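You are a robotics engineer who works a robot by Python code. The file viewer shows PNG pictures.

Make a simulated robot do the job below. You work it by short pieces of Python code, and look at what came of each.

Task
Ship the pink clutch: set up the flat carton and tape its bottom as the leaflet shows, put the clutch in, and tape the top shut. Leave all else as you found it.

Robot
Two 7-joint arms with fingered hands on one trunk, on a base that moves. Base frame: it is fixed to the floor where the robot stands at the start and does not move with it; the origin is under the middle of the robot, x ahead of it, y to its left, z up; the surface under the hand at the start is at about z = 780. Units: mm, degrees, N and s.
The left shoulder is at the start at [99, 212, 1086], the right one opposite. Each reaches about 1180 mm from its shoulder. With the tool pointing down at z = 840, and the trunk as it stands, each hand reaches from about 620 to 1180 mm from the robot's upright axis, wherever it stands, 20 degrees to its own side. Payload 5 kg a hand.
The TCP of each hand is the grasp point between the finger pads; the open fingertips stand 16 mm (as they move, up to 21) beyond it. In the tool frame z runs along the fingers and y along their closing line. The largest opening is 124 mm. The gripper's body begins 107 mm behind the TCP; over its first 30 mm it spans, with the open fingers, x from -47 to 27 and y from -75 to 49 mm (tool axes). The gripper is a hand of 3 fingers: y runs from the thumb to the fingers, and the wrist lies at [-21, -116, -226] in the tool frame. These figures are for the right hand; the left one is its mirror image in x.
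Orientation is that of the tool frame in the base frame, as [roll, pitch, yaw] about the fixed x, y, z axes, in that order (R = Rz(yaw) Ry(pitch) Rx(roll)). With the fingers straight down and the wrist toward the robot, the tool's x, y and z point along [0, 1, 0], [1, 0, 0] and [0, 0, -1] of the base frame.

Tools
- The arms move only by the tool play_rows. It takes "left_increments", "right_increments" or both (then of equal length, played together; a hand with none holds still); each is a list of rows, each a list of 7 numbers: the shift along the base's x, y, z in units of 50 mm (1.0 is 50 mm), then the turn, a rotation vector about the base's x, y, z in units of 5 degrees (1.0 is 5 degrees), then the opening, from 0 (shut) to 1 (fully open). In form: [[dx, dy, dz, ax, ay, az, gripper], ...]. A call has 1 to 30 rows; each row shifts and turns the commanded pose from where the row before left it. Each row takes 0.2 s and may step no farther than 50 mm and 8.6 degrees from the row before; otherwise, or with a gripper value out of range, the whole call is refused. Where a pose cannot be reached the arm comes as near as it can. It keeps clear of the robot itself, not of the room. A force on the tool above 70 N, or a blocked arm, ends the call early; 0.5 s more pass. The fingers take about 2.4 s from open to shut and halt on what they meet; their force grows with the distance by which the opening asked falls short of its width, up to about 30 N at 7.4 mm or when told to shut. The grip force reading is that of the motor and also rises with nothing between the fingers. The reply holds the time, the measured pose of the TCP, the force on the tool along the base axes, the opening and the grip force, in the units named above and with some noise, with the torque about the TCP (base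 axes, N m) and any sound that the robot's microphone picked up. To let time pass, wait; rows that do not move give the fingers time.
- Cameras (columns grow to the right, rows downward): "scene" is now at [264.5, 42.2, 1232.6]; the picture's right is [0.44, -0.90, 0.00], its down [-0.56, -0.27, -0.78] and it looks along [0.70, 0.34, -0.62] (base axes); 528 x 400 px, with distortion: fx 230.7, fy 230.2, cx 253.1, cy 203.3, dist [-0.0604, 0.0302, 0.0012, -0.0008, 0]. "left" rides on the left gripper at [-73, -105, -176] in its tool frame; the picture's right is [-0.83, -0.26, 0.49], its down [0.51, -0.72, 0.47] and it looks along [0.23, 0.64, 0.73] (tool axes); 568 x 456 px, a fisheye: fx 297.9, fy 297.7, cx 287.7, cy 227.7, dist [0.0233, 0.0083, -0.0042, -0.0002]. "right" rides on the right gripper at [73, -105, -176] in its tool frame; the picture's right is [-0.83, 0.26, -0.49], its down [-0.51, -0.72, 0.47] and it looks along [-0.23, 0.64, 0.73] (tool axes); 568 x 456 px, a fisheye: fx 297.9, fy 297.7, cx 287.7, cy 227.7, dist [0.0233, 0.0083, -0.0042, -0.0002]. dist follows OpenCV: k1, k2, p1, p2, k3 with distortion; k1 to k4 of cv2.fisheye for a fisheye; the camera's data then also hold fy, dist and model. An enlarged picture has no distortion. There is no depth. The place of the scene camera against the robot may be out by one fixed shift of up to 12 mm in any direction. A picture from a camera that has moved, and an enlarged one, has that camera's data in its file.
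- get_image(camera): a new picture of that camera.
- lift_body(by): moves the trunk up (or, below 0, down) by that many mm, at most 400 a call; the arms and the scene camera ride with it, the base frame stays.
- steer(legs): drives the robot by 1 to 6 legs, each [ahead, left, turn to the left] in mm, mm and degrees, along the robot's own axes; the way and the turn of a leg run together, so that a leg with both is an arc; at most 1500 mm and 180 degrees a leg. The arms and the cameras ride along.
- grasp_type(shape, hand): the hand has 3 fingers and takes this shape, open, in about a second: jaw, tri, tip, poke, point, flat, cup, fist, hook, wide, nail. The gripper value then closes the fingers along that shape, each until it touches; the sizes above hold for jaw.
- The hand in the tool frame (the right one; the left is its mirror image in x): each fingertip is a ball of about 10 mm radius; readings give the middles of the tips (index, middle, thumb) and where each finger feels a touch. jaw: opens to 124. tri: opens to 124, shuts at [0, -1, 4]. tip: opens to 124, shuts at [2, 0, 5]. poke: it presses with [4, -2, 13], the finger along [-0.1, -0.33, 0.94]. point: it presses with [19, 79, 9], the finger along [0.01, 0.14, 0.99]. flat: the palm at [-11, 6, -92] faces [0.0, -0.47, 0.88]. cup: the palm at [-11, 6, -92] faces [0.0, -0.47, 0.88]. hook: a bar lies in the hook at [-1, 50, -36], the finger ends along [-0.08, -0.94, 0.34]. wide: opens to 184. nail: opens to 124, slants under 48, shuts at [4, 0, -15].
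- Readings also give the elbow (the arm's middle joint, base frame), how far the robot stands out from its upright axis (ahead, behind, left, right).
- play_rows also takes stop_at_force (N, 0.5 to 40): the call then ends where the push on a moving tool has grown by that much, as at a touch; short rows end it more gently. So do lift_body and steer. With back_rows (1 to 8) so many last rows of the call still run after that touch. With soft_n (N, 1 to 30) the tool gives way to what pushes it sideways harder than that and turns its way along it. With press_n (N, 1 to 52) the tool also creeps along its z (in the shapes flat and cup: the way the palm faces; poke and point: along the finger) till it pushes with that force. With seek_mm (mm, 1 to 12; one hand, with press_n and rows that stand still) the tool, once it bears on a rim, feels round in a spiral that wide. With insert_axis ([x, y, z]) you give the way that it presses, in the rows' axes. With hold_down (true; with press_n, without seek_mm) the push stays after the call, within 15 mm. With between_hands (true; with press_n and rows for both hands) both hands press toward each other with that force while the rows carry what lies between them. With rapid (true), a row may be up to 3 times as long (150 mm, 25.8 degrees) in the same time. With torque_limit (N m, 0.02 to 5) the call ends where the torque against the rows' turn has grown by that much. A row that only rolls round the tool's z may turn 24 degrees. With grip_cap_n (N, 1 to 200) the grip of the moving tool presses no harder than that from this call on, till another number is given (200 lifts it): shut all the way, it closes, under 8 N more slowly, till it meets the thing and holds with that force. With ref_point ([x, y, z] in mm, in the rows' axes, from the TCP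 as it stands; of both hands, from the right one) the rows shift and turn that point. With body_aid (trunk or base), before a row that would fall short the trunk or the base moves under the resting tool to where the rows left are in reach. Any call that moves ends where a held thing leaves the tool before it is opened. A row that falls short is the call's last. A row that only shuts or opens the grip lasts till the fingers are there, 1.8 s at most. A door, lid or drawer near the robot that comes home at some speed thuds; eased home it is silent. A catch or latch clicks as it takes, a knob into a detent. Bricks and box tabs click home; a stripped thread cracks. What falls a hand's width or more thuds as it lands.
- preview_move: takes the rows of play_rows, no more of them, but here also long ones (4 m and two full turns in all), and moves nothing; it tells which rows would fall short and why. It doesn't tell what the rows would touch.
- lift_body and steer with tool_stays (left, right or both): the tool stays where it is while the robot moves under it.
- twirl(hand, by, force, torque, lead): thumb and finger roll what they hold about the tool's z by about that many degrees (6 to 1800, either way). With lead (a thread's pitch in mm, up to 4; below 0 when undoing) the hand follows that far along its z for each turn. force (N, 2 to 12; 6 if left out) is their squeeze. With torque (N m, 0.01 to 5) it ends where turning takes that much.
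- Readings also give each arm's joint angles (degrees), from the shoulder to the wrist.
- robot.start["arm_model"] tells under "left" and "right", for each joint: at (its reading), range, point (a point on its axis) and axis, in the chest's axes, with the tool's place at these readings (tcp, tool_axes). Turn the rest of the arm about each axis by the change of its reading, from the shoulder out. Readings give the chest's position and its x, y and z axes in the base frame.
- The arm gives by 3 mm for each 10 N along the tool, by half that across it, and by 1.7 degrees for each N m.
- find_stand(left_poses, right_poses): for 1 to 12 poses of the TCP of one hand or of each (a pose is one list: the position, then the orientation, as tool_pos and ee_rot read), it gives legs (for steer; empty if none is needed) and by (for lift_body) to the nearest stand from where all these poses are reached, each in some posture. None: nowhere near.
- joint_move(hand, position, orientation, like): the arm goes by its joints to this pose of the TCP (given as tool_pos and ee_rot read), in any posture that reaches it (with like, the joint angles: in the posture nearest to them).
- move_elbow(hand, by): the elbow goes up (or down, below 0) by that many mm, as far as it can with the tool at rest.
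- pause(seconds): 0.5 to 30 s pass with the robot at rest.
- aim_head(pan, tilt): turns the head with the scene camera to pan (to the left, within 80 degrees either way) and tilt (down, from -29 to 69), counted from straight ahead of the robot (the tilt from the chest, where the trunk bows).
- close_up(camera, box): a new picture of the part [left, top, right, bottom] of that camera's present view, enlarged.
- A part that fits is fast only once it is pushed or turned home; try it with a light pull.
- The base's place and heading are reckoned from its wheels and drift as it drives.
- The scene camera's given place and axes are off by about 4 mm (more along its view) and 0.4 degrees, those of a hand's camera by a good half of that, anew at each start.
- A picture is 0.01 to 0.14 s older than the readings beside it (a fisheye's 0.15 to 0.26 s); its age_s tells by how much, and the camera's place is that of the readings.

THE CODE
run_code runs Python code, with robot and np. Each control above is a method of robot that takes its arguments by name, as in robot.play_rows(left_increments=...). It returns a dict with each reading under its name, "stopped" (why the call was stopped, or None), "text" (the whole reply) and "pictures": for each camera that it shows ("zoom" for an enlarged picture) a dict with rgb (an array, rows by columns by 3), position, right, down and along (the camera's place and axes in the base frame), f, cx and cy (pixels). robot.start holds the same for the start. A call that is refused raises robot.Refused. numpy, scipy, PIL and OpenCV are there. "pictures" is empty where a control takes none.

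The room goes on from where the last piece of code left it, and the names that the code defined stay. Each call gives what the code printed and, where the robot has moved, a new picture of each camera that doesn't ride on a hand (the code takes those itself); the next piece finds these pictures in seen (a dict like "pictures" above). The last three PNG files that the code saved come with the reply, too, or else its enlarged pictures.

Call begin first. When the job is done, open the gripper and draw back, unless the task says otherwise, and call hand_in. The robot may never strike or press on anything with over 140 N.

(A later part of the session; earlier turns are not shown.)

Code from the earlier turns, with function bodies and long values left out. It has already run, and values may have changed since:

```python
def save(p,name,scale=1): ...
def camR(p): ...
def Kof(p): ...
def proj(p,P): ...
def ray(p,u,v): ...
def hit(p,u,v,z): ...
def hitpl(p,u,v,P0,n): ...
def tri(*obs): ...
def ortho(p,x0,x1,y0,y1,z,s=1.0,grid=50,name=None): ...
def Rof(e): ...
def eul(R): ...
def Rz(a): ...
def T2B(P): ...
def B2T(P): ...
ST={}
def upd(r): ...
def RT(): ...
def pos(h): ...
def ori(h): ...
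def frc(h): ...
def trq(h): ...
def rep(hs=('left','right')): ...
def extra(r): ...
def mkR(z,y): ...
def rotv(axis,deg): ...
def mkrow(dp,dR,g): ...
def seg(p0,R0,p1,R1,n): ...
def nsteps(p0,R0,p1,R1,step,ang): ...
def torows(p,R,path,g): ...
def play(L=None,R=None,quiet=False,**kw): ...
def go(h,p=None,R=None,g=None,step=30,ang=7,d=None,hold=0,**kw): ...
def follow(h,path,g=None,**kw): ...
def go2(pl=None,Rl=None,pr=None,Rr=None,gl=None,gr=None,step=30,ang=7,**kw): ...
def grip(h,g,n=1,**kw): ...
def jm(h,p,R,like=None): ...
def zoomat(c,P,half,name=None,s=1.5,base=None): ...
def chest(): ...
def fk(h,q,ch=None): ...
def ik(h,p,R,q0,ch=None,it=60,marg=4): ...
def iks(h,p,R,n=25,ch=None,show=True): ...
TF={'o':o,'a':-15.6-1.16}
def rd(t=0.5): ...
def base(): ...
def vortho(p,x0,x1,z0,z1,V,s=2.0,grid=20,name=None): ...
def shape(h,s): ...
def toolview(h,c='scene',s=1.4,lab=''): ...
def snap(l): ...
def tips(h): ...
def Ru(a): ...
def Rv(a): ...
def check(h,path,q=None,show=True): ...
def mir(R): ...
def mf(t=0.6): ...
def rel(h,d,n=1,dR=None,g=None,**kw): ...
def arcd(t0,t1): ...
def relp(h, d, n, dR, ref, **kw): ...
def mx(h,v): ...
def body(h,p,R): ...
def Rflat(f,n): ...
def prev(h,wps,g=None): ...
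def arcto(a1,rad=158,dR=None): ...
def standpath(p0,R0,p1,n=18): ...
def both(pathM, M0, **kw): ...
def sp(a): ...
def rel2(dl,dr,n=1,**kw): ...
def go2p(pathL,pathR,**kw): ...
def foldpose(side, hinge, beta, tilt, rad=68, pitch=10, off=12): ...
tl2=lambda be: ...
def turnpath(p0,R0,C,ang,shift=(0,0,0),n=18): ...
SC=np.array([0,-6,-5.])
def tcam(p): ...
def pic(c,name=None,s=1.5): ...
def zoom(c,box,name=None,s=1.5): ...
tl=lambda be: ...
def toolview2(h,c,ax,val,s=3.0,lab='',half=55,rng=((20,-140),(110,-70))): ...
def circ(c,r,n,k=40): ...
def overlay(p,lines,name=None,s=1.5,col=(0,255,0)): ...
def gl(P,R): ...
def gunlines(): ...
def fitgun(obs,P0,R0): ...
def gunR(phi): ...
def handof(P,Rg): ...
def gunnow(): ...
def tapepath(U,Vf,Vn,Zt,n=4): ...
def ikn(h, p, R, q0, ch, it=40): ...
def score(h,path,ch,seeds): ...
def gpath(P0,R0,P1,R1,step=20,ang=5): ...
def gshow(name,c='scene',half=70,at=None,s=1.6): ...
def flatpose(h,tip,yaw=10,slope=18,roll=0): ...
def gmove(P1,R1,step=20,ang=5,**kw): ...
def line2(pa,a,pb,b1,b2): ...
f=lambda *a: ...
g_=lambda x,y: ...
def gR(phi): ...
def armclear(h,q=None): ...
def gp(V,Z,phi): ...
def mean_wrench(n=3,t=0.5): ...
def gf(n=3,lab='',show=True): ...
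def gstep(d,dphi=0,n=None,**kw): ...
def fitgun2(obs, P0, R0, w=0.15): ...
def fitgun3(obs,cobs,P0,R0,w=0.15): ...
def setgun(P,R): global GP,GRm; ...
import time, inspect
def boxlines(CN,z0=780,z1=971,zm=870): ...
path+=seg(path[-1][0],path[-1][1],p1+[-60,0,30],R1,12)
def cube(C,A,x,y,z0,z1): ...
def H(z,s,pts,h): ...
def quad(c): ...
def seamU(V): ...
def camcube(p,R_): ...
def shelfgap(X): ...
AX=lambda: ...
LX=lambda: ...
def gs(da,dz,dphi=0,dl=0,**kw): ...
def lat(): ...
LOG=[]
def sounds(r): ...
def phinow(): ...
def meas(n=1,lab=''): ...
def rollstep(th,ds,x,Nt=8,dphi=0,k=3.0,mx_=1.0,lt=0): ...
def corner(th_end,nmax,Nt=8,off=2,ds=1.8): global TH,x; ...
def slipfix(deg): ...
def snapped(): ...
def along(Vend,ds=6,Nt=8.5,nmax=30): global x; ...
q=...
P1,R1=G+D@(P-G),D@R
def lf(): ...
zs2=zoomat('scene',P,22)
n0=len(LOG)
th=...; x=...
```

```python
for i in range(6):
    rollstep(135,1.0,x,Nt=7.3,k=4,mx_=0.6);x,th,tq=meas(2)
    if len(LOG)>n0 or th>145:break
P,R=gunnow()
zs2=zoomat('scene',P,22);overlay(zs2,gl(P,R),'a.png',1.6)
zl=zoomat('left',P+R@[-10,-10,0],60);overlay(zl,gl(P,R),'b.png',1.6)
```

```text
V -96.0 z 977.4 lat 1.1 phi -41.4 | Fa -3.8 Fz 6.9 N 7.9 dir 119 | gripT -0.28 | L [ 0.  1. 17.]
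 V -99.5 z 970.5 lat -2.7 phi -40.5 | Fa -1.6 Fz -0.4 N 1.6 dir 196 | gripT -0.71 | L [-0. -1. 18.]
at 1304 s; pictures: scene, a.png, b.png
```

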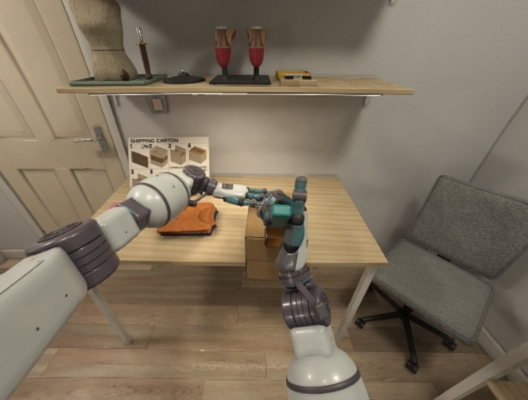

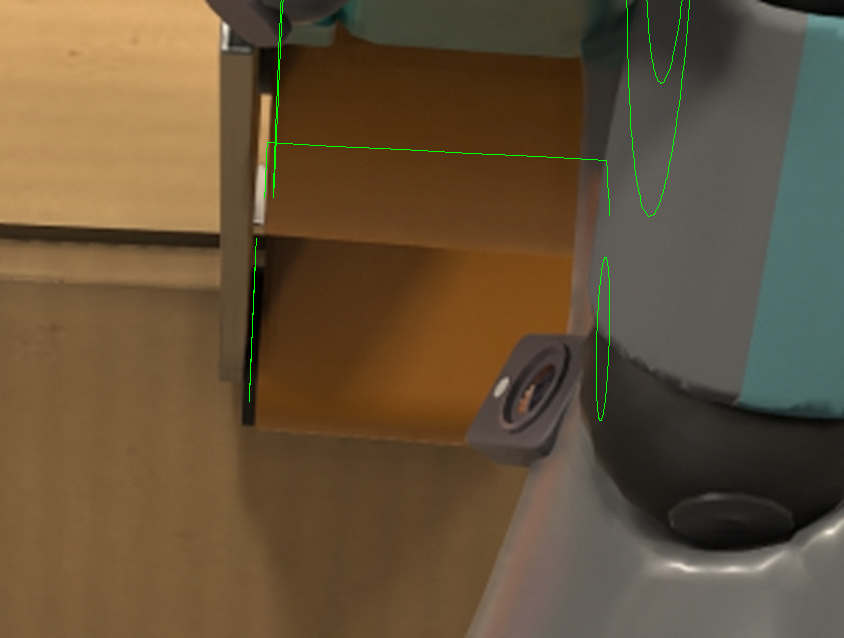

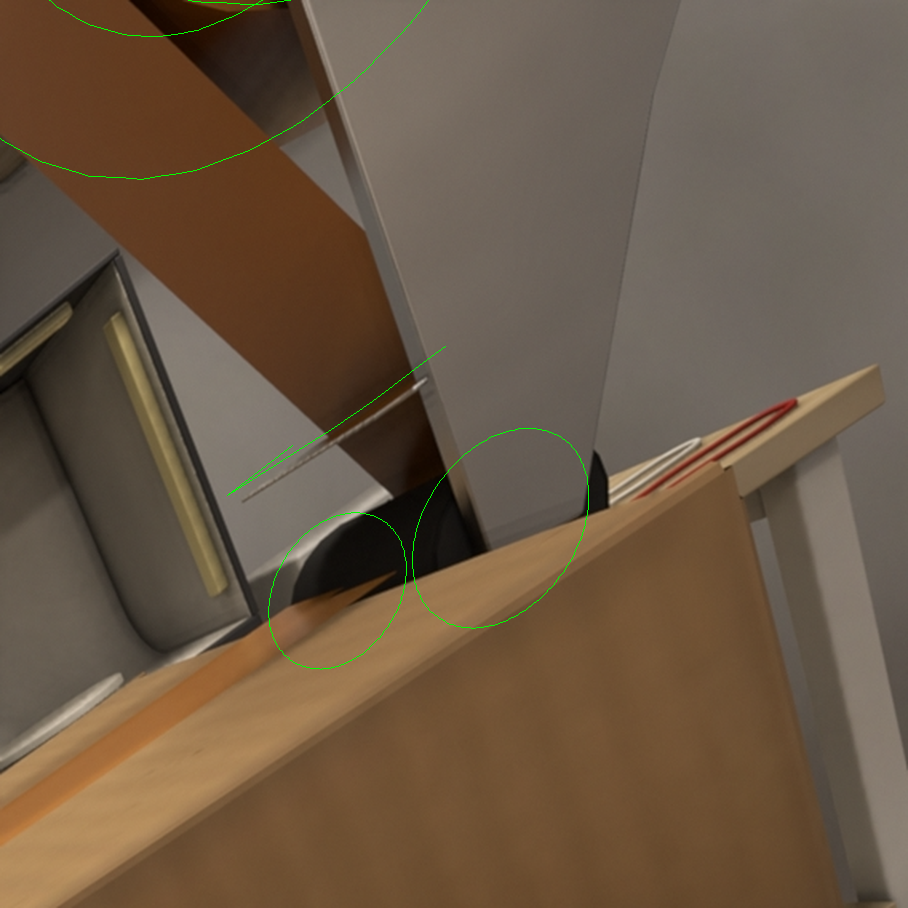

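```python
gs(-1,2.5);x,th,tq=meas(1)
for i in range(9):
    dphi=np.clip(-99-phinow(),-8,0)
    if abs(dphi)<1:break
    Nt=1.2 if phinow()>-70 else 3
    r=rollstep(180,0,x,Nt=Nt,dphi=dphi,k=2.5,mx_=1.0);x,th,tq=meas(1)
    if snapped() or r['stopped']:break
print(ST['right_joint angles'],B2T(ST['right_elbow']))
P,R=gunnow()
zs2=zoomat('scene',P,30);overlay(zs2,gl(P,R),'a.png',1.6)
```

```text
V -98.0 z 974.3 lat -3.9 phi -40.7 | Fa -1.7 Fz 1.1 N 2.1 dir 147 | gripT -0.56 | L [-1. -1. 18.]
 V -97.5 z 974.0 lat -0.7 phi -49.1 | Fa -0.2 Fz -0.4 N 0.4 dir 247 | gripT -0.54 | L [-0. -1. 19.]
 V -97.9 z 975.6 lat -0.6 phi -57.1 | Fa -1.2 Fz 0.1 N 1.2 dir 175 | gripT -0.58 | L [-2. -2. 18.]
 V -97.4 z 973.3 lat -1.3 phi -64.8 | Fa -1.6 Fz -0.2 N 1.6 dir 188 | gripT -0.66 | L [-0. -0. 19.]
   >> heard: rip
 V -98.3 z 972.3 lat 0.3 phi -72.6 | Fa -1.4 Fz -0.8 N 1.6 dir 210 | gripT -0.72 | L [-0. -0. 17.]
 V -97.8 z 972.5 lat 0.9 phi -80.5 | Fa -4.0 Fz 0.1 N 4.0 dir 179 | gripT -0.76 | L [-0. -3. 17.]
 V -99.7 z 972.2 lat -0.3 phi -88.4 | Fa -6.0 Fz -0.4 N 6.0 dir 184 | gripT -0.86 | L [ 1.  1. 17.]
 V -101.2 z 974.0 lat 0.5 phi -96.5 | Fa -4.6 Fz -0.8 N 4.6 dir 190 | gripT -0.66 | L [ 0. -0. 17.]
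 V -102.2 z 973.9 lat 0.0 phi -99.3 | Fa -5.4 Fz -0.6 N 5.5 dir 187 | gripT -0.64 | L [-0.  0. 17.]
[28.7, 12.2, -24.6, 94.7, -17.7, 92.3, 78.6] [1067.4 -654.2  807.3]
at 1320 s; pictures: scene, a.png
```

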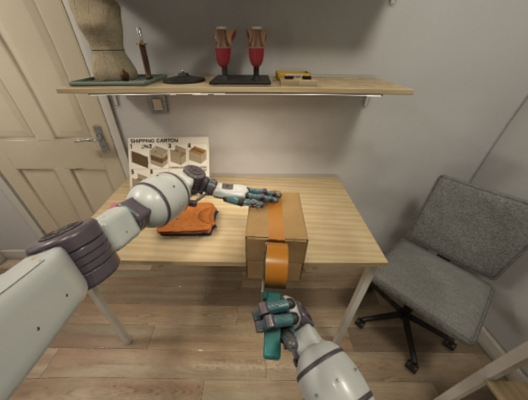

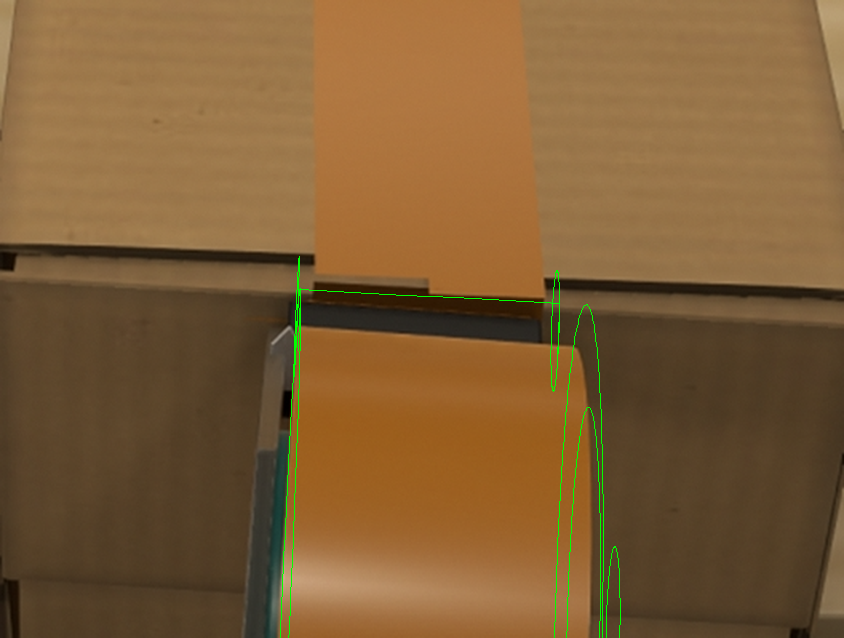

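```python
n0=len(LOG)
for i in range(18):
    r=rollstep(180,4 if -x[0]>5 else 0,x,Nt=7.3,k=4.5,mx_=1.0,dphi=-2 if phinow()>-102 else 0);x,th,tq=meas(1)
    if snapped() or r['stopped'] or gunnow()[0][2]<926 or tq<-0.85:break
print(LOG[n0:])
P,R=gunnow()
zs2=zoomat('scene',P+[0,0,20],36);overlay(zs2,gl(P,R),'a.png',1.6)
```

```text
V -102.8 z 972.2 lat 0.9 phi -101.4 | Fa -6.2 Fz -0.3 N 6.2 dir 183 | gripT -0.44 | L [ 1.  1. 17.]
 V -101.0 z 968.9 lat 0.3 phi -103.8 | Fa -8.0 Fz 0.2 N 8.0 dir 179 | gripT -0.23 | L [ 0.  1. 17.]
 V -101.1 z 966.4 lat 0.6 phi -103.9 | Fa -8.3 Fz 0.6 N 8.4 dir 176 | gripT -0.17 | L [ 1.  2. 17.]
   >> heard: rip
 V -101.5 z 959.5 lat -0.2 phi -103.8 | Fa -6.9 Fz 0.3 N 6.9 dir 178 | gripT -0.20 | L [ 1.  3. 18.]
 V -102.3 z 957.1 lat -1.1 phi -103.8 | Fa -5.7 Fz 0.4 N 5.7 dir 176 | gripT -0.25 | L [ 0.  2. 17.]
 V -101.6 z 952.0 lat -0.6 phi -103.8 | Fa -5.7 Fz 0.4 N 5.7 dir 176 | gripT -0.26 | L [ 0.  0. 17.]
 V -101.7 z 948.4 lat -0.7 phi -103.8 | Fa -6.0 Fz 0.4 N 6.0 dir 176 | gripT -0.21 | L [ 1.  0. 17.]
 V -101.4 z 946.7 lat 1.2 phi -104.0 | Fa -7.2 Fz 0.8 N 7.2 dir 174 | gripT -0.18 | L [ 2.  2. 17.]
   >> heard: rip
 V -101.0 z 940.5 lat 1.1 phi -103.9 | Fa -6.7 Fz 0.4 N 6.8 dir 176 | gripT -0.24 | L [-0.  1. 16.]
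 V -100.9 z 936.3 lat -0.4 phi -103.8 | Fa -5.6 Fz 0.3 N 5.6 dir 177 | gripT -0.24 | L [ 1.  2. 18.]
 V -100.4 z 933.1 lat 0.5 phi -104.0 | Fa -8.0 Fz 0.6 N 8.0 dir 176 | gripT -0.20 | L [ 1.  2. 18.]
 V -99.7 z 929.9 lat -0.7 phi -103.9 | Fa -8.0 Fz 0.4 N 8.0 dir 177 | gripT -0.17 | L [-0.  0. 17.]
 V -101.4 z 922.4 lat 0.1 phi -103.8 | Fa -8.3 Fz 0.4 N 8.3 dir 178 | gripT -0.21 | L [ 0.  2. 18.]
[('heard: rip', [841.7, -101.6, 959.8]), ('heard: rip', [843.1, -101.0, 940.5])]
at 1338 s; pictures: scene, a.png
```

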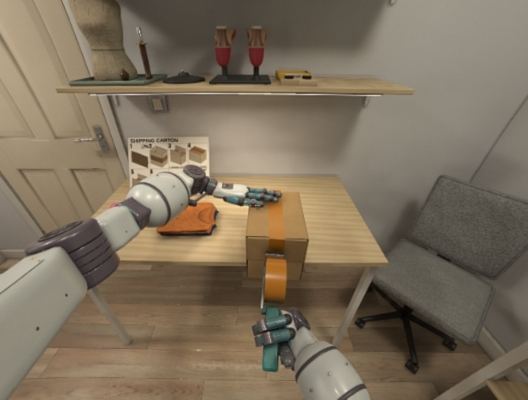

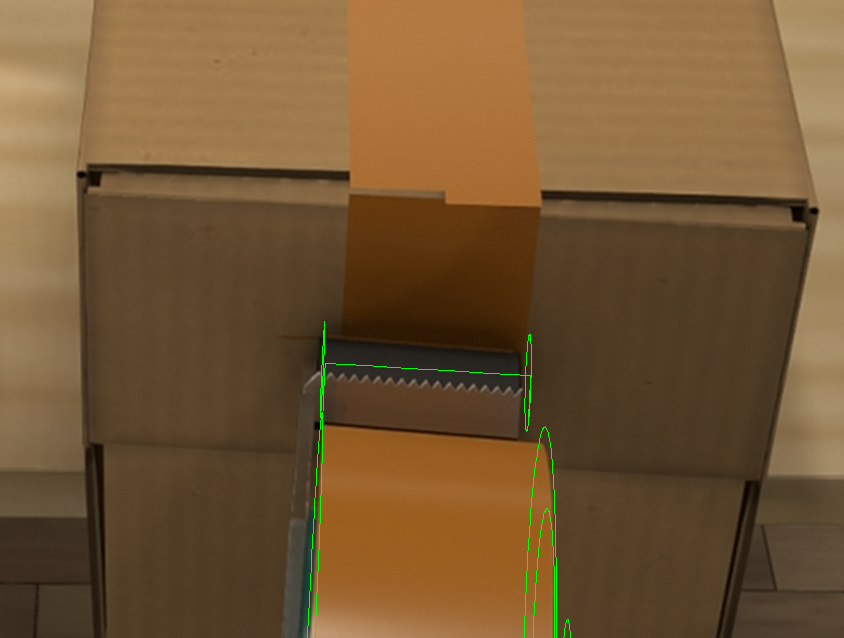

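```python
gs(-4,0);x,th,tq=meas(1)
for i in range(10):
    r=gs(-0.3,0,dphi=7.5);x,th,tq=meas(1)
    if snapped() or r['stopped'] or np.hypot(*x)>2.5:break
P,R=gunnow()
zs2=zoomat('scene',P+[0,0,20],36);overlay(zs2,gl(P,R),'a.png',1.6)
```

```text
V -101.2 z 923.6 lat -3.7 phi -103.8 | Fa 0.8 Fz 0.0 N 0.8 dir 3 | gripT -0.40 | L [-0. -1. 18.]
 V -102.0 z 925.3 lat -3.2 phi -96.5 | Fa 1.5 Fz -0.2 N 1.5 dir -7 | gripT -0.45 | L [ 0. -0. 19.]
 V -102.1 z 924.9 lat -2.4 phi -89.0 | Fa -0.1 Fz 0.0 N 0.1 dir 145 | gripT -0.47 | L [-0. -0. 18.]
 V -102.7 z 924.3 lat -2.0 phi -81.4 | Fa 0.2 Fz -0.0 N 0.2 dir -8 | gripT -0.44 | L [ 1.  2. 19.]
 V -102.5 z 924.6 lat -2.6 phi -73.9 | Fa 0.3 Fz 0.1 N 0.3 dir 22 | gripT -0.46 | L [-0.  2. 19.]
 V -103.3 z 924.0 lat -2.3 phi -66.1 | Fa 0.4 Fz -0.1 N 0.4 dir -18 | gripT -0.49 | L [ 0.  1. 18.]
 V -104.2 z 924.9 lat -2.3 phi -59.0 | Fa 0.5 Fz -0.4 N 0.7 dir -36 | gripT -0.39 | L [-0.  1. 18.]
 V -105.5 z 924.8 lat -1.9 phi -51.4 | Fa 1.1 Fz -1.2 N 1.7 dir -48 | gripT -0.44 | L [ 0.  1. 18.]
 V -105.3 z 925.1 lat -0.5 phi -44.0 | Fa 0.4 Fz -0.5 N 0.7 dir -50 | gripT -0.41 | L [ 0.  1. 19.]
 V -105.1 z 924.7 lat -0.9 phi -36.2 | Fa 0.3 Fz -0.7 N 0.7 dir -65 | gripT -0.32 | L [ 1. -1. 19.]
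 V -105.7 z 925.1 lat -2.1 phi -28.8 | Fa 0.0 Fz 0.2 N 0.2 dir 85 | gripT -0.32 | L [ 0. -0. 19.]
at 1356 s; pictures: scene, a.png
```

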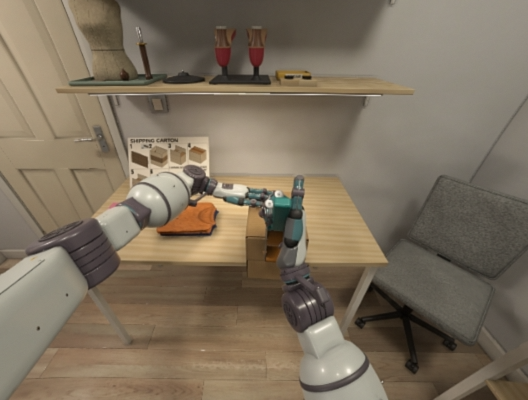

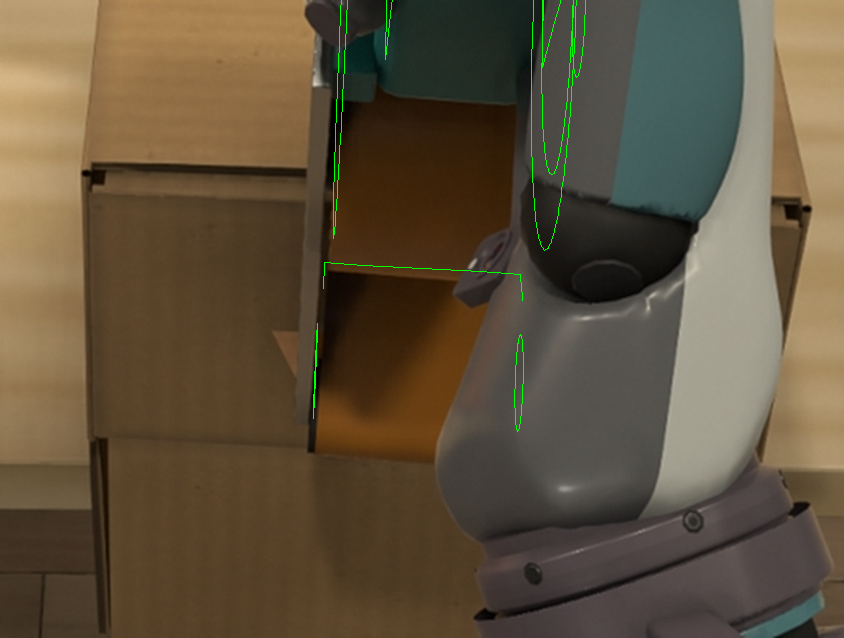

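```python
gs(0,0,dphi=-7);x,th,tq=meas(1)
for i in range(8):
    r=gs(2,0);x,th,tq=meas(2)
    if snapped() or r['stopped'] or -x[0]>0.8:break
P,R=gunnow()
zs2=zoomat('scene',P+[0,0,20],30);overlay(zs2,gl(P,R),'a.png',1.6)
zl=zoomat('left',P+R@[-30,-60,0],70);overlay(zl,gl(P,R),'b.png',1.6)
```

```text
V -105.7 z 923.5 lat -0.8 phi -35.7 | Fa 0.1 Fz 0.3 N 0.3 dir 76 | gripT -0.31 | L [ 1.  1. 18.]
 V -103.6 z 924.2 lat -0.7 phi -35.7 | Fa 0.0 Fz 0.3 N 0.3 dir 81 | gripT -0.34 | L [ 0. -0. 19.]
 V -101.1 z 924.9 lat -0.9 phi -35.7 | Fa 0.0 Fz 0.2 N 0.2 dir 83 | gripT -0.33 | L [-0.  1. 18.]
 V -100.5 z 925.7 lat 0.1 phi -35.7 | Fa 0.1 Fz 0.1 N 0.2 dir 34 | gripT -0.33 | L [-0.  0. 18.]
 V -97.3 z 925.4 lat -0.3 phi -35.7 | Fa 0.1 Fz -0.3 N 0.3 dir -65 | gripT -0.36 | L [-0.  0. 18.]
 V -96.5 z 926.1 lat 1.1 phi -35.7 | Fa 0.4 Fz -1.1 N 1.2 dir -69 | gripT -0.33 | L [-0.  0. 18.]
 V -95.0 z 924.8 lat -0.1 phi -35.7 | Fa 0.2 Fz -0.5 N 0.5 dir -64 | gripT -0.35 | L [-0.  0. 18.]
 V -92.6 z 923.7 lat 0.1 phi -35.4 | Fa -0.6 Fz 0.1 N 0.6 dir 174 | gripT -0.46 | L [ 0.  0. 19.]
   >> heard: snap
 V -91.7 z 925.0 lat -0.8 phi -35.5 | Fa -1.8 Fz 0.6 N 1.9 dir 161 | gripT -0.64 | L [ 2.  1. 18.]
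at 1370 s; pictures: scene, a.png, b.png
```

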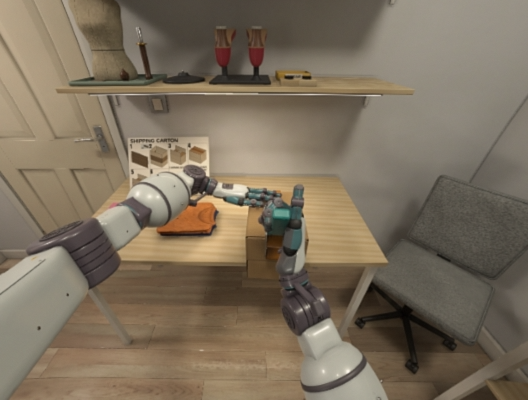

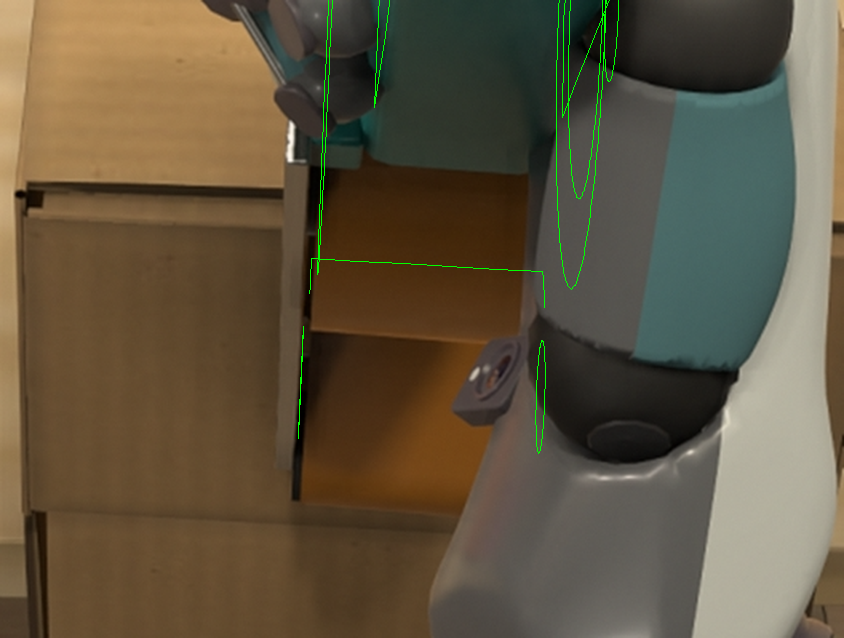

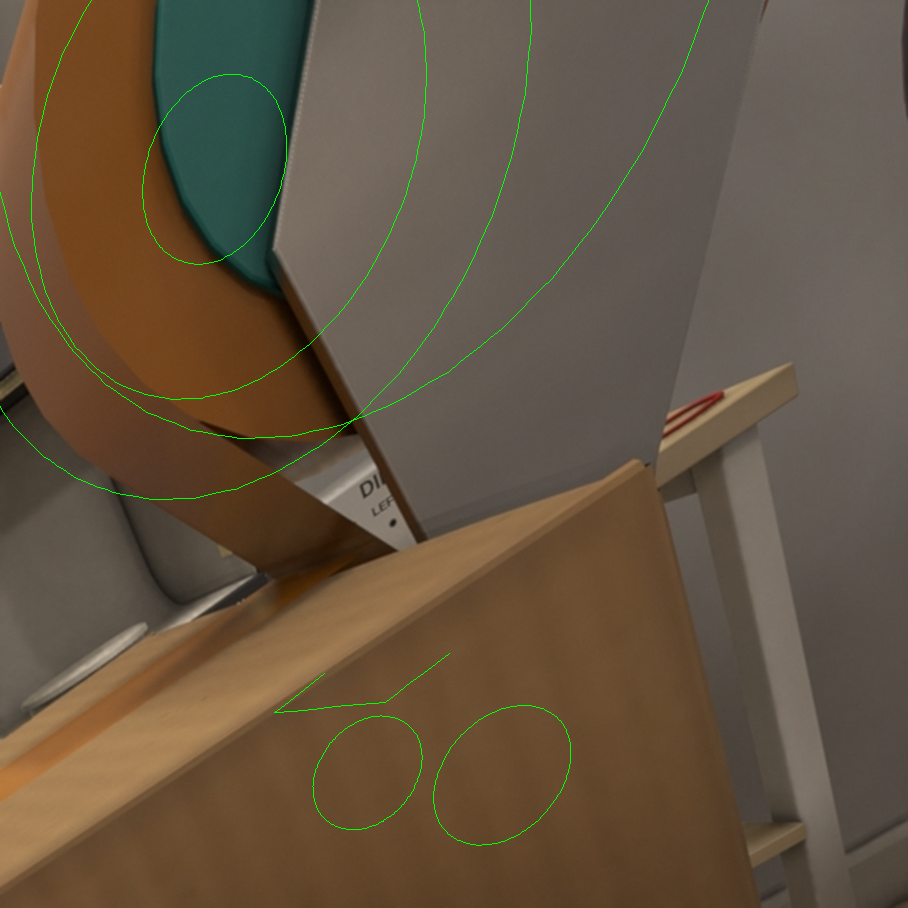

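```python
gs(-25,0);gs(-30,40);x,th,tq=meas(1)
r=rel('left',[0,0,4],2,quiet=True);lf()
r=rel('left',[2,55,0],14,quiet=True);lf()
P,R=gunnow();r=gmove(P+[170,-20,40],R,quiet=True);print(r['stopped'],gunnow()[0])
z=zoomat('scene',[855,60,900],60,'a.png',1.6)
```

```text
V -145.1 z 965.2 lat -1.5 phi -35.6 | Fa -0.0 Fz 0.2 N 0.2 dir 94 | gripT -0.31 | L [ 1.  2. 18.]
   left tips [[858.0, 99.0, 981.0], [873.0, 129.0, 981.0], [802.0, 69.0, 983.0]] [-0.6  1.3 13.6]
   left tips [[861.0, 133.0, 981.0], [876.0, 163.0, 982.0], [805.0, 102.0, 983.0]] [-1.  -4.9 14. ]
None [1007.2 -164.5 1005.2]
at 1383 s; pictures: scene, a.png
```

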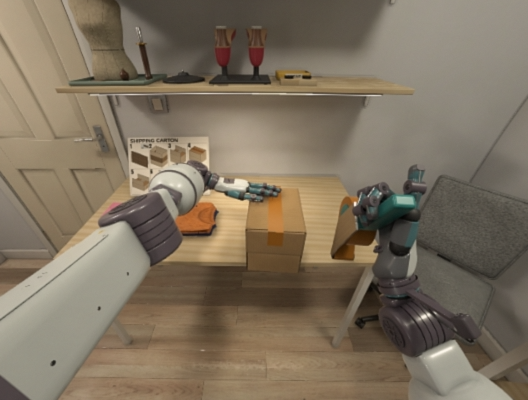

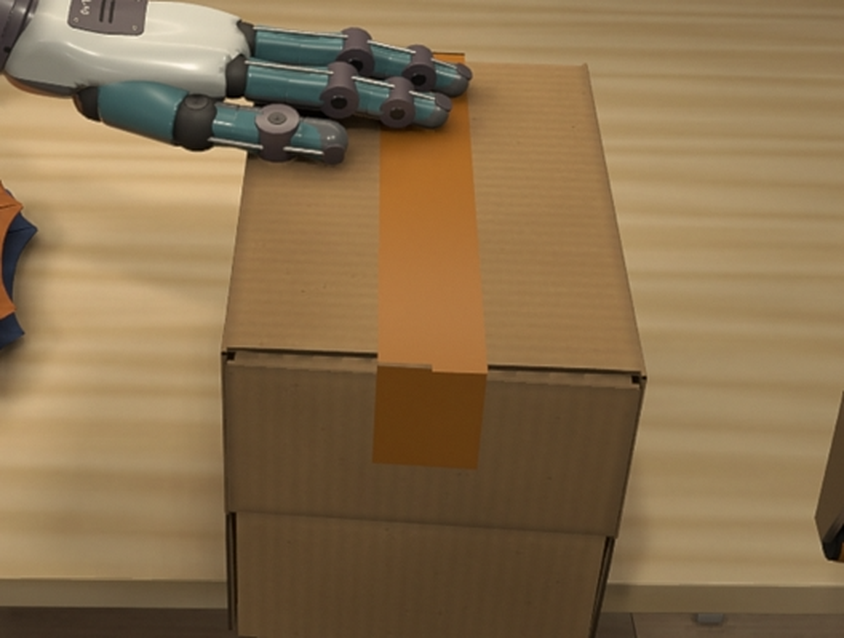

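```python
r=rel('left',[0,0,40],6,quiet=True);lf()
r=go('left',d=[-200,-260,30],quiet=True);print(pos('left'),ST['left_joint angles'])
z=zoomat('scene',[855,80,900],60,'a.png',1.6)
RF=np.eye(3)
Ppark=np.array([1133+34.5,5+164,811.])
p,R_=handof(Ppark,RF);print(p,body('right',p,R_),'tips',[(p+R_@np.array(t)).round().tolist() for t in ST['right_fingertips']])
ch=chest()
for d in ([153,266,0],[153,150,0],[153,266,-100],[100,200,-100]):
    print(d);iks('right',p,R_,ch=(ch[0]+d,ch[1]),n=12)
```

```text
left tips [[861.0, 135.0, 1010.0], [876.0, 166.0, 1012.0], [805.0, 99.0, 1014.0]] [-0.2  0.2 -0.2]
[ 568.8 -107.6  962.9] [82.2, 60.0, -66.1, 94.2, 135.3, -60.1, -78.5]
[1105.9  -79.7  749.4] {'cam': array([1285., -100.,  872.]), 'wrist': array([1312.,    4.,  874.]), 'heel': array([1262.,  -38.,  833.]), 'thumbbase': array([1181.,  -68.,  782.]), 'knuckle': array([1119.,  -43.,  843.])} tips [[1142.0, -73.0, 788.0], [1146.0, -46.0, 786.0], [1081.0, -113.0, 841.0]]
[153, 266, 0]
   m 42 [40, 57, -46, 102, -55, 65, 105] elbow [1523. -359. 1013.] wrist [1312.    4.  874.]
   m 42 [33, 52, -33, 102, -62, 71, 110] elbow [1498. -386.  971.] wrist [1312.    4.  874.]
   m 29 [24, 39, -14, 102, 105, -86, -65] elbow [1425. -424.  895.] wrist [1312.    4.  874.]
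   m 15 [22, 26, -1, 102, -85, 100, 118] elbow [1339. -437.  842.] wrist [1312.    4.  874.]
[153, 150, 0]
   m 35 [46, 43, -36, 85, -64, 80, 110] elbow [1445. -412.  948.] wrist [1312.    4.  874.]
   m 24 [40, 33, -19, 85, 104, -91, -66] elbow [1387. -432.  893.] wrist [1312.    4.  874.]
   m 12 [37, 22, -5, 85, -89, 103, 116] elbow [1312. -438.  850.] wrist [1312.    4.  874.]
   m 4 [108, -16, 135, 85, -83, -111, -155] elbow [1031. -111. 1197.] wrist [1312.    4.  874.]
[153, 266, -100]
   m 33 [35, 58, -30, 111, -58, 70, 118] elbow [1529. -380.  914.] wrist [1312.    4.  874.]
   m 31 [27, 44, -13, 111, 111, -84, -55] elbow [1462. -410.  829.] wrist [1312.    4.  874.]
   m 25 [25, 38, -7, 111, -73, 90, 127] elbow [1426. -417.  797.] wrist [1312.    4.  874.]
   m 13 [-53, 122, 31, 111, 2, 45, 68] elbow [1533. -194. 1202.] wrist [1312.    4.  874.]
[100, 200, -100]
   m 35 [41, 54, -28, 99, -57, 80, 116] elbow [1459. -413.  902.] wrist [1312.    4.  874.]
   m 24 [35, 43, -13, 99, 112, -91, -58] elbow [1403. -428.  833.] wrist [1312.    4.  874.]
   m 19 [33, 38, -7, 99, -72, 96, 124] elbow [1372. -430.  805.] wrist [1312.    4.  874.]
   m 13 [-53, 125, 29, 99, 6, 56, 67] elbow [1464. -239. 1211.] wrist [1312.    4.  874.]
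at 1388 s; pictures: scene, a.png
```

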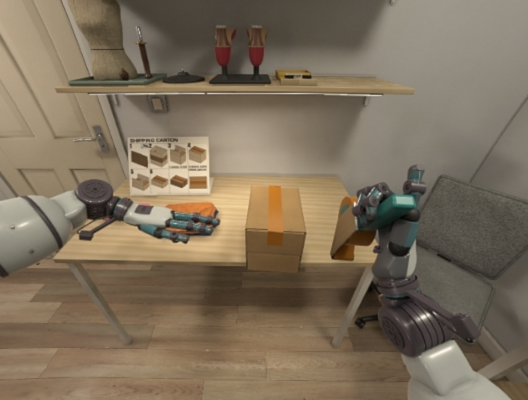

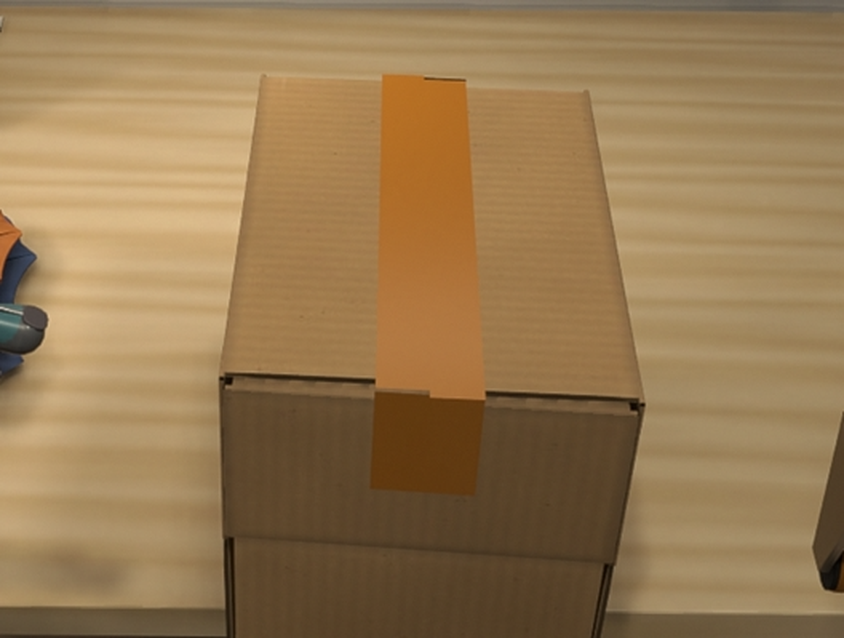

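```python
s1=pic('scene');zc1=zoom('scene',[350,150,528,285],'c1.png',1.6)
r=go('left',d=[-60,-60,40],quiet=True)
r=upd(robot.steer(legs=[[150,-153,0]]));extra(r);print(base(),gunnow()[0],pos('left'))
s2=pic('scene','s.png',1.8);zc2=zoom('scene',[330,150,528,300],'c2.png',1.6)
```

```text
>> right_touch: [[10.7, -12.0, -54.1], [-12.6, -13.5, -65.2], [30.9, -4.6, -82.4]]
[ 923.1 -633.7   89. ] [1163.1  -14.5 1002.9] [ 665.6  -18.  1002.3]
at 1392 s; pictures: scene, c1.png, s.png, c2.png
```

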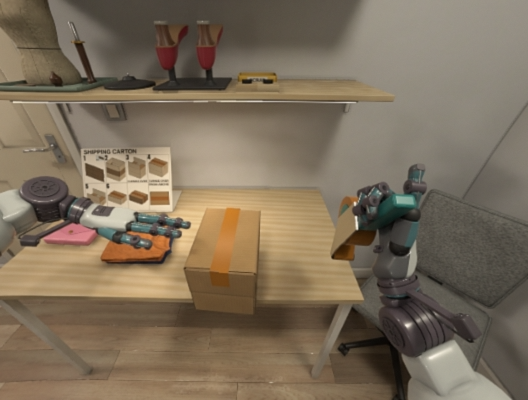

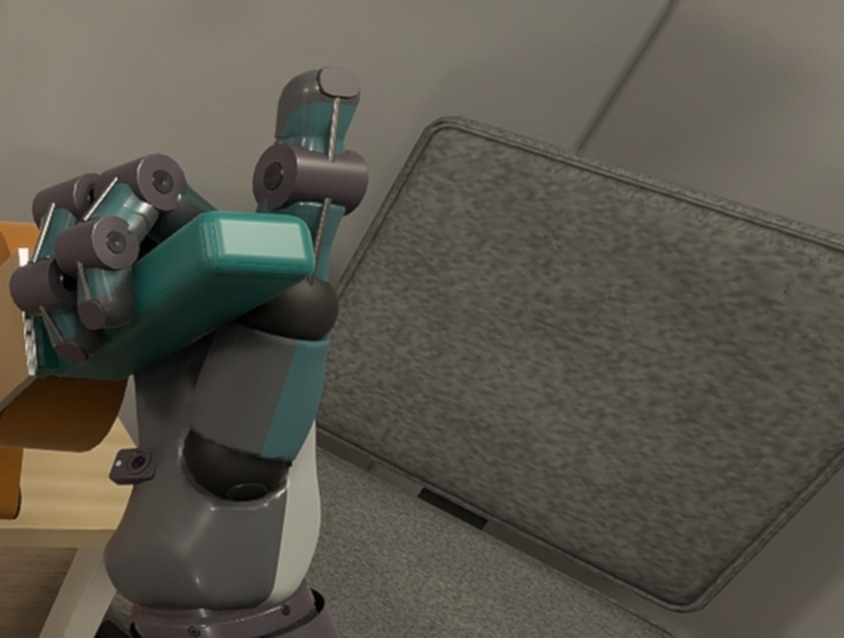

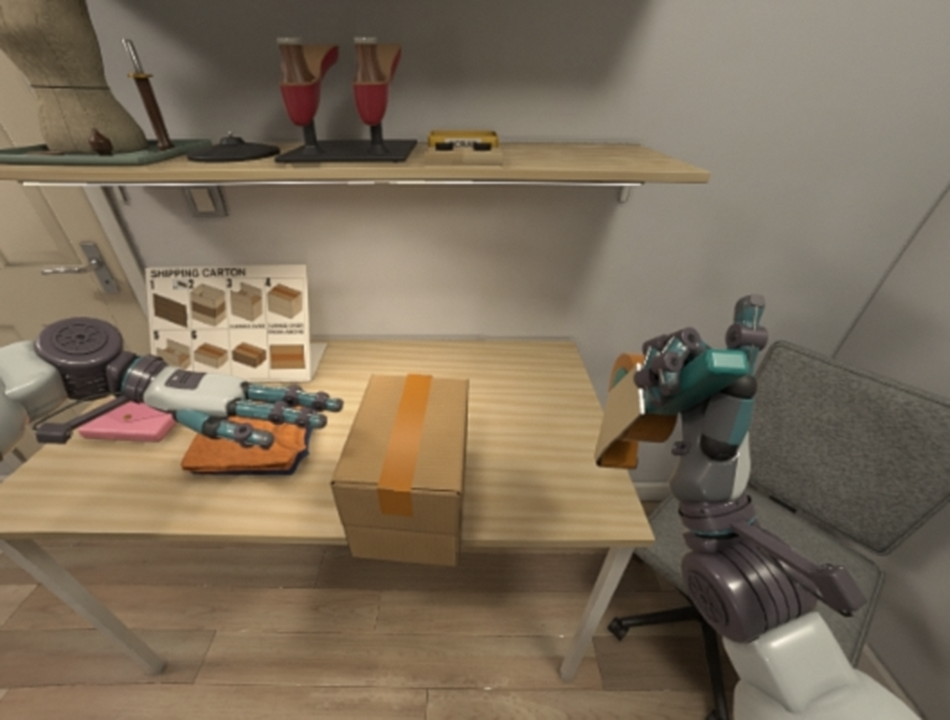

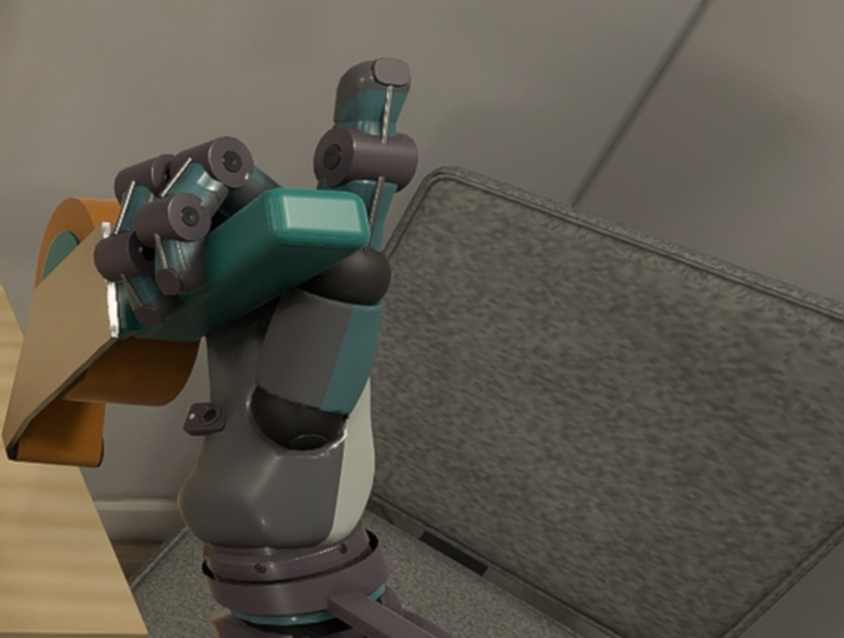

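```python
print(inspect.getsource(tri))
for a,b in (((440,118),(440,168)),((420,493),(422,535))):
    print(tri([(zc1,a[0]/1.6,a[1]/1.6),(zc2,b[0]/1.6,b[1]/1.6)]))
for zz in (800,850,900): print(zz,hit(zc1,440/1.6,118/1.6,zz),hit(zc2,440/1.6,168/1.6,zz),hit(zc2,840/1.6,300/1.6,zz))
zoom('scene',[76,142,180,218],'a.png',2)
P,R=gunnow();YAW=0
path=gpath(P,R,Ppark+[0,10,150],gR(-80),20,5);P1=Ppark+[0,10,150]
path+=gpath(P1,gR(-80),Ppark+[0,0,70],RF,20,5)
q=np.array(ST['right_joint angles'])
for p,R_ in path[::3]+path[-1:]:
    q,e,a,pts=ik('right',p,R_,q);print(p.round(),round(e),q.round(),'wr',pts[5].round(),'elb',pts[3].round(),'cam',(p+R_@[73,-105,-176]).round())
```

```text
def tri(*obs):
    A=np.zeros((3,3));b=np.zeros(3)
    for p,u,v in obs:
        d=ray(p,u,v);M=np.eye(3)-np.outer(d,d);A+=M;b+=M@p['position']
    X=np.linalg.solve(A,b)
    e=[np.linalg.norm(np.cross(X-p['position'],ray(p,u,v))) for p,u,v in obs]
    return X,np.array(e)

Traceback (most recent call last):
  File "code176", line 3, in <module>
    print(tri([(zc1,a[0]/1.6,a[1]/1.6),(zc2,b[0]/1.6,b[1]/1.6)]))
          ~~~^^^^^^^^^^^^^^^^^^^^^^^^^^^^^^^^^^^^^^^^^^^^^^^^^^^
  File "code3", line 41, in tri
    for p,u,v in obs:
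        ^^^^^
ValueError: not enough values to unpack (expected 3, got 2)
at 1392 s; pictures: none, as the robot has not moved
```

```python
for a,b in (((440,118),(440,168)),((420,493),(422,535))):
    print(tri((zc1,a[0]/1.6,a[1]/1.6),(zc2,b[0]/1.6,b[1]/1.6)))
for zz in (800,850,900): print(zz,hit(zc1,440/1.6,118/1.6,zz),hit(zc2,440/1.6,168/1.6,zz),hit(zc2,840/1.6,300/1.6,zz))
zoom('scene',[76,142,180,218],'a.png',2)
P,R=gunnow();YAW=0
P1=Ppark+[0,10,190]
path=gpath(P,R,P1,gR(-70),20,5)
path+=gpath(P1,gR(-70),Ppark+[0,0,90],RF,20,5)
q=np.array(ST['right_joint angles'])
for p,R_ in path[::3]+path[-1:]:
    q,e,a,pts=ik('right',p,R_,q);print(p.round(),round(e),q.round(),'wr',pts[5].round(),'elb',pts[3].round(),'cam',(p+R_@[73,-105,-176]).round())
```

```text
(array([1792.6,  482. ,  873.9]), array([2.3, 2.3]))
(array([1856.6,  312.9,  443. ]), array([1.2, 1.2]))
800 [1925.4  622.3  800. ] [1908.2  598.8  800. ] [2150.2  331.3  800. ]
850 [1834.5  528.6  850. ] [1830.9  518.5  850. ] [2053.9  272.1  850. ]
900 [1743.7  434.9  900. ] [1753.7  438.3  900. ] [1957.5  212.9  900. ]
[1094.  -99. 1235.] 0 [ 18.  26.  -4. 133.  16.  17. 105.] wr [1208. -215. 1040.] elb [1345. -587.  841.] cam [1203. -260. 1137.]
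[1097.  -82. 1211.] 0 [ 23.  28.  -8. 123.  14.  33. 104.] wr [1215. -159. 1000.] elb [1355. -551.  846.] cam [1211. -220. 1088.]
[1101.  -61. 1181.] 0 [ 29.  27. -12. 111.  10.  49. 105.] wr [1223.  -96.  960.] elb [1351. -505.  850.] cam [1219. -172. 1036.]
[1106.  -34. 1144.] 0 [ 37.  26. -15.  98.   7.  65. 105.] wr [1230.  -25.  922.] elb [1337. -450.  856.] cam [1228. -113.  983.]
[1083.  -44. 1101.] 0 [ 38.  32. -19.  96.  -1.  69. 106.] wr [1257.  -20.  916.] elb [1381. -445.  881.] cam [1245. -111.  971.]
[1069.  -54. 1053.] 0 [ 41.  37. -24.  94. -10.  71. 107.] wr [1280.  -15.  917.] elb [1417. -437.  909.] cam [1260. -109.  964.]
[1063.  -63. 1002.] 0 [ 44.  42. -29.  93. -19.  72. 107.] wr [1299.   -9.  923.] elb [1446. -427.  937.] cam [1272. -106.  960.]
[1066.  -70.  950.] 0 [ 47.  46. -34.  93. -28.  73. 108.] wr [1311.   -4.  934.] elb [1469. -417.  965.] cam [1280. -104.  959.]
[1078.  -76.  900.] 0 [ 51.  49. -40.  93. -39.  73. 110.] wr [1316.    0.  946.] elb [1486. -407.  991.] cam [1285. -101.  960.]
[1098.  -79.  854.] 0 [ 55.  52. -45.  94. -50.  72. 113.] wr [1314.    3.  959.] elb [1499. -396. 1014.] cam [1286. -100.  961.]
[1106.  -80.  839.] 0 [ 56.  52. -47.  94. -54.  72. 115.] wr [1312.    4.  964.] elb [1502. -392. 1021.] cam [1285. -100.  962.]
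at 1392 s; pictures: a.png
```

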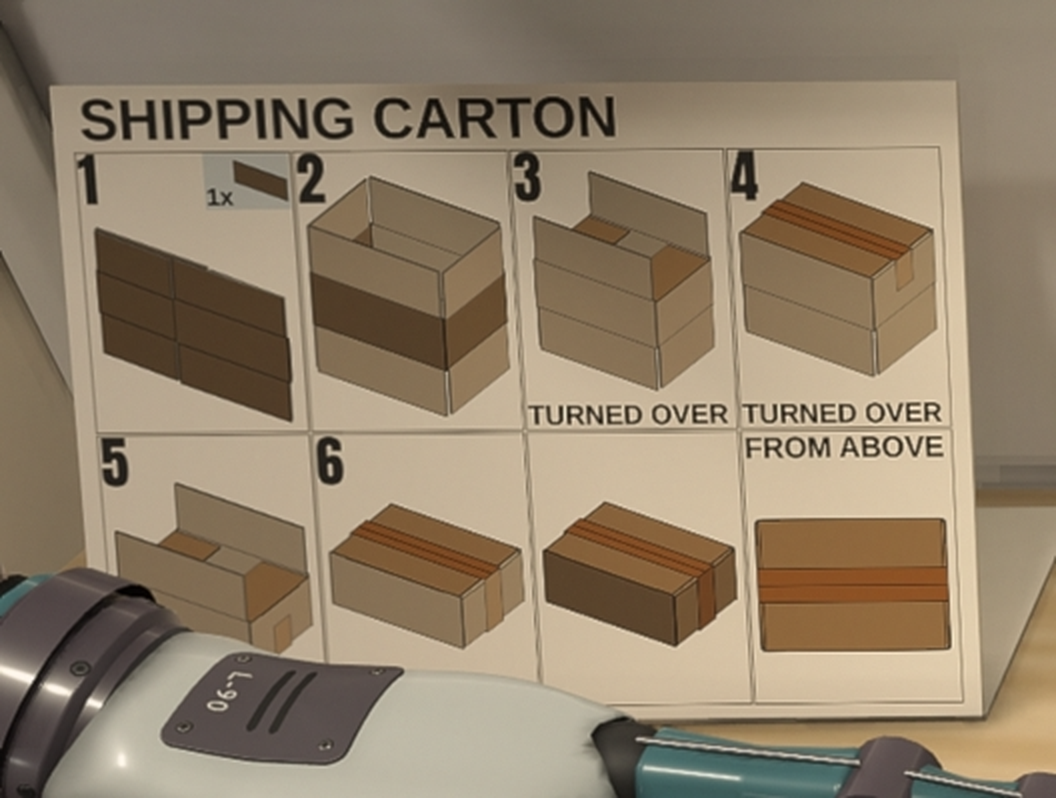

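```python
r=follow('right',path);print(r['stopped'],gunnow(),ST['right_joint angles'])
P,R=gunnow();zs=zoomat('scene',P+R@[-30,-130,0],55);overlay(zs,gl(P,R)+[[[900,-7,780],[1265,-7,780]]],'a.png',1.6)
zr=pic('right');overlay(zr,gl(P,R)+[[[900,-7,780],[1265,-7,780]]],'b.png',1.8)
```

```text
>> right_touch: [[11.5, -11.4, -53.7], [-12.9, -13.4, -64.6], [30.4, -4.0, -82.4]]
   >> right joints allow a turn about the tool's z of: [50.0, -300.0]
None (array([1165.9,  168.2,  899.4]), array([[ 1.,  0., -0.],
       [-0.,  1.,  0.],
       [ 0., -0.,  1.]])) [55.7, 52.0, -46.2, 94.3, -54.3, 72.9, 115.4]
at 1398 s; pictures: scene, a.png, b.png
```

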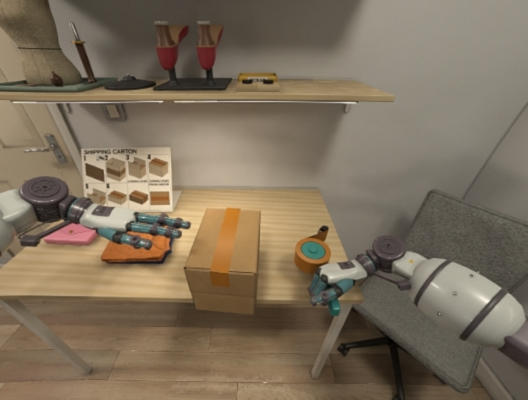

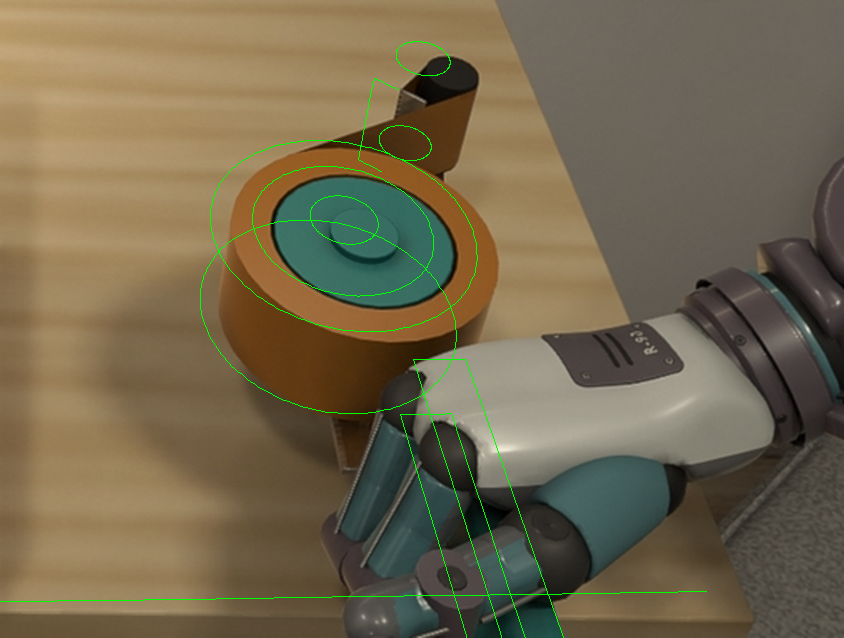

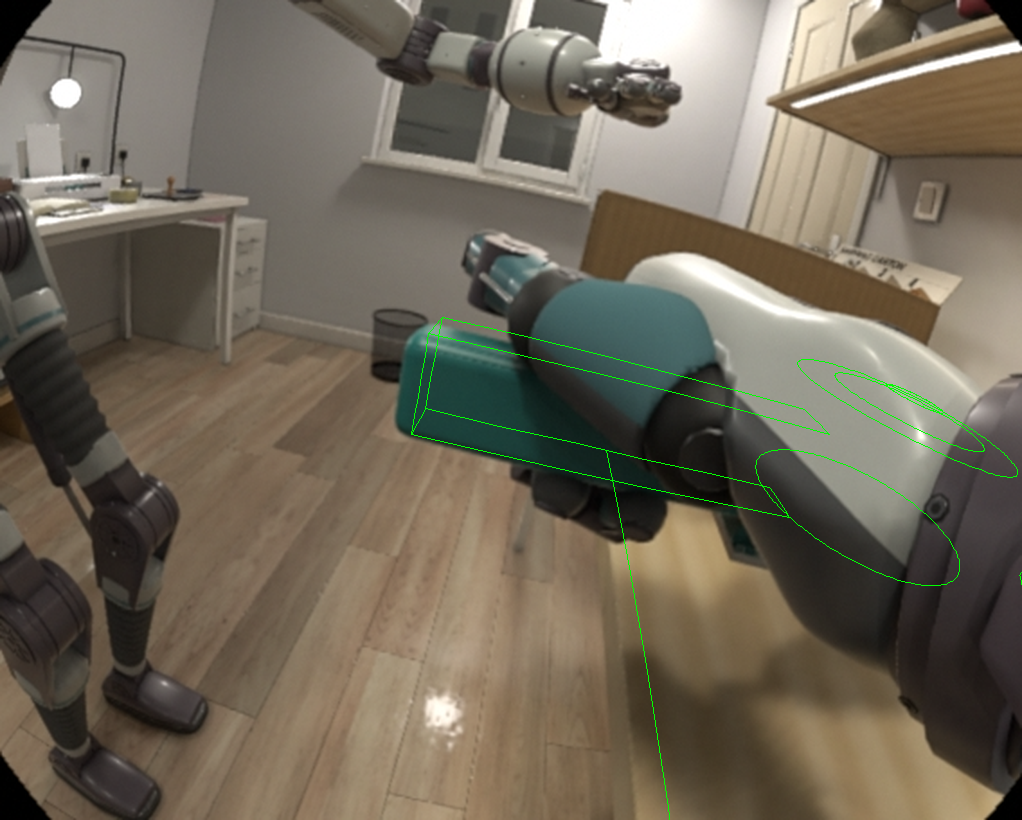

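```python
print(TF);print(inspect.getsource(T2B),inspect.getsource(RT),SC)
b=pic('scene')
za=zoomat('scene',[1230,-15,780],25,'a.png',1.6,base=b)
zb=zoomat('scene',[330,-15,780],25,'b.png',1.6,base=b)
print(hit(zr,636/1.8,810/1.8,780),hit(zr,610/1.8,560/1.8,780))
```

```text
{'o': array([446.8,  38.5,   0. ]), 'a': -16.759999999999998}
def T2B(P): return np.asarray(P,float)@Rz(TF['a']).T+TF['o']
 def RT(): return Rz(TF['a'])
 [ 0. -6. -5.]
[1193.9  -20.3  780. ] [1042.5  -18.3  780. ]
at 1398 s; pictures: a.png, b.png
```

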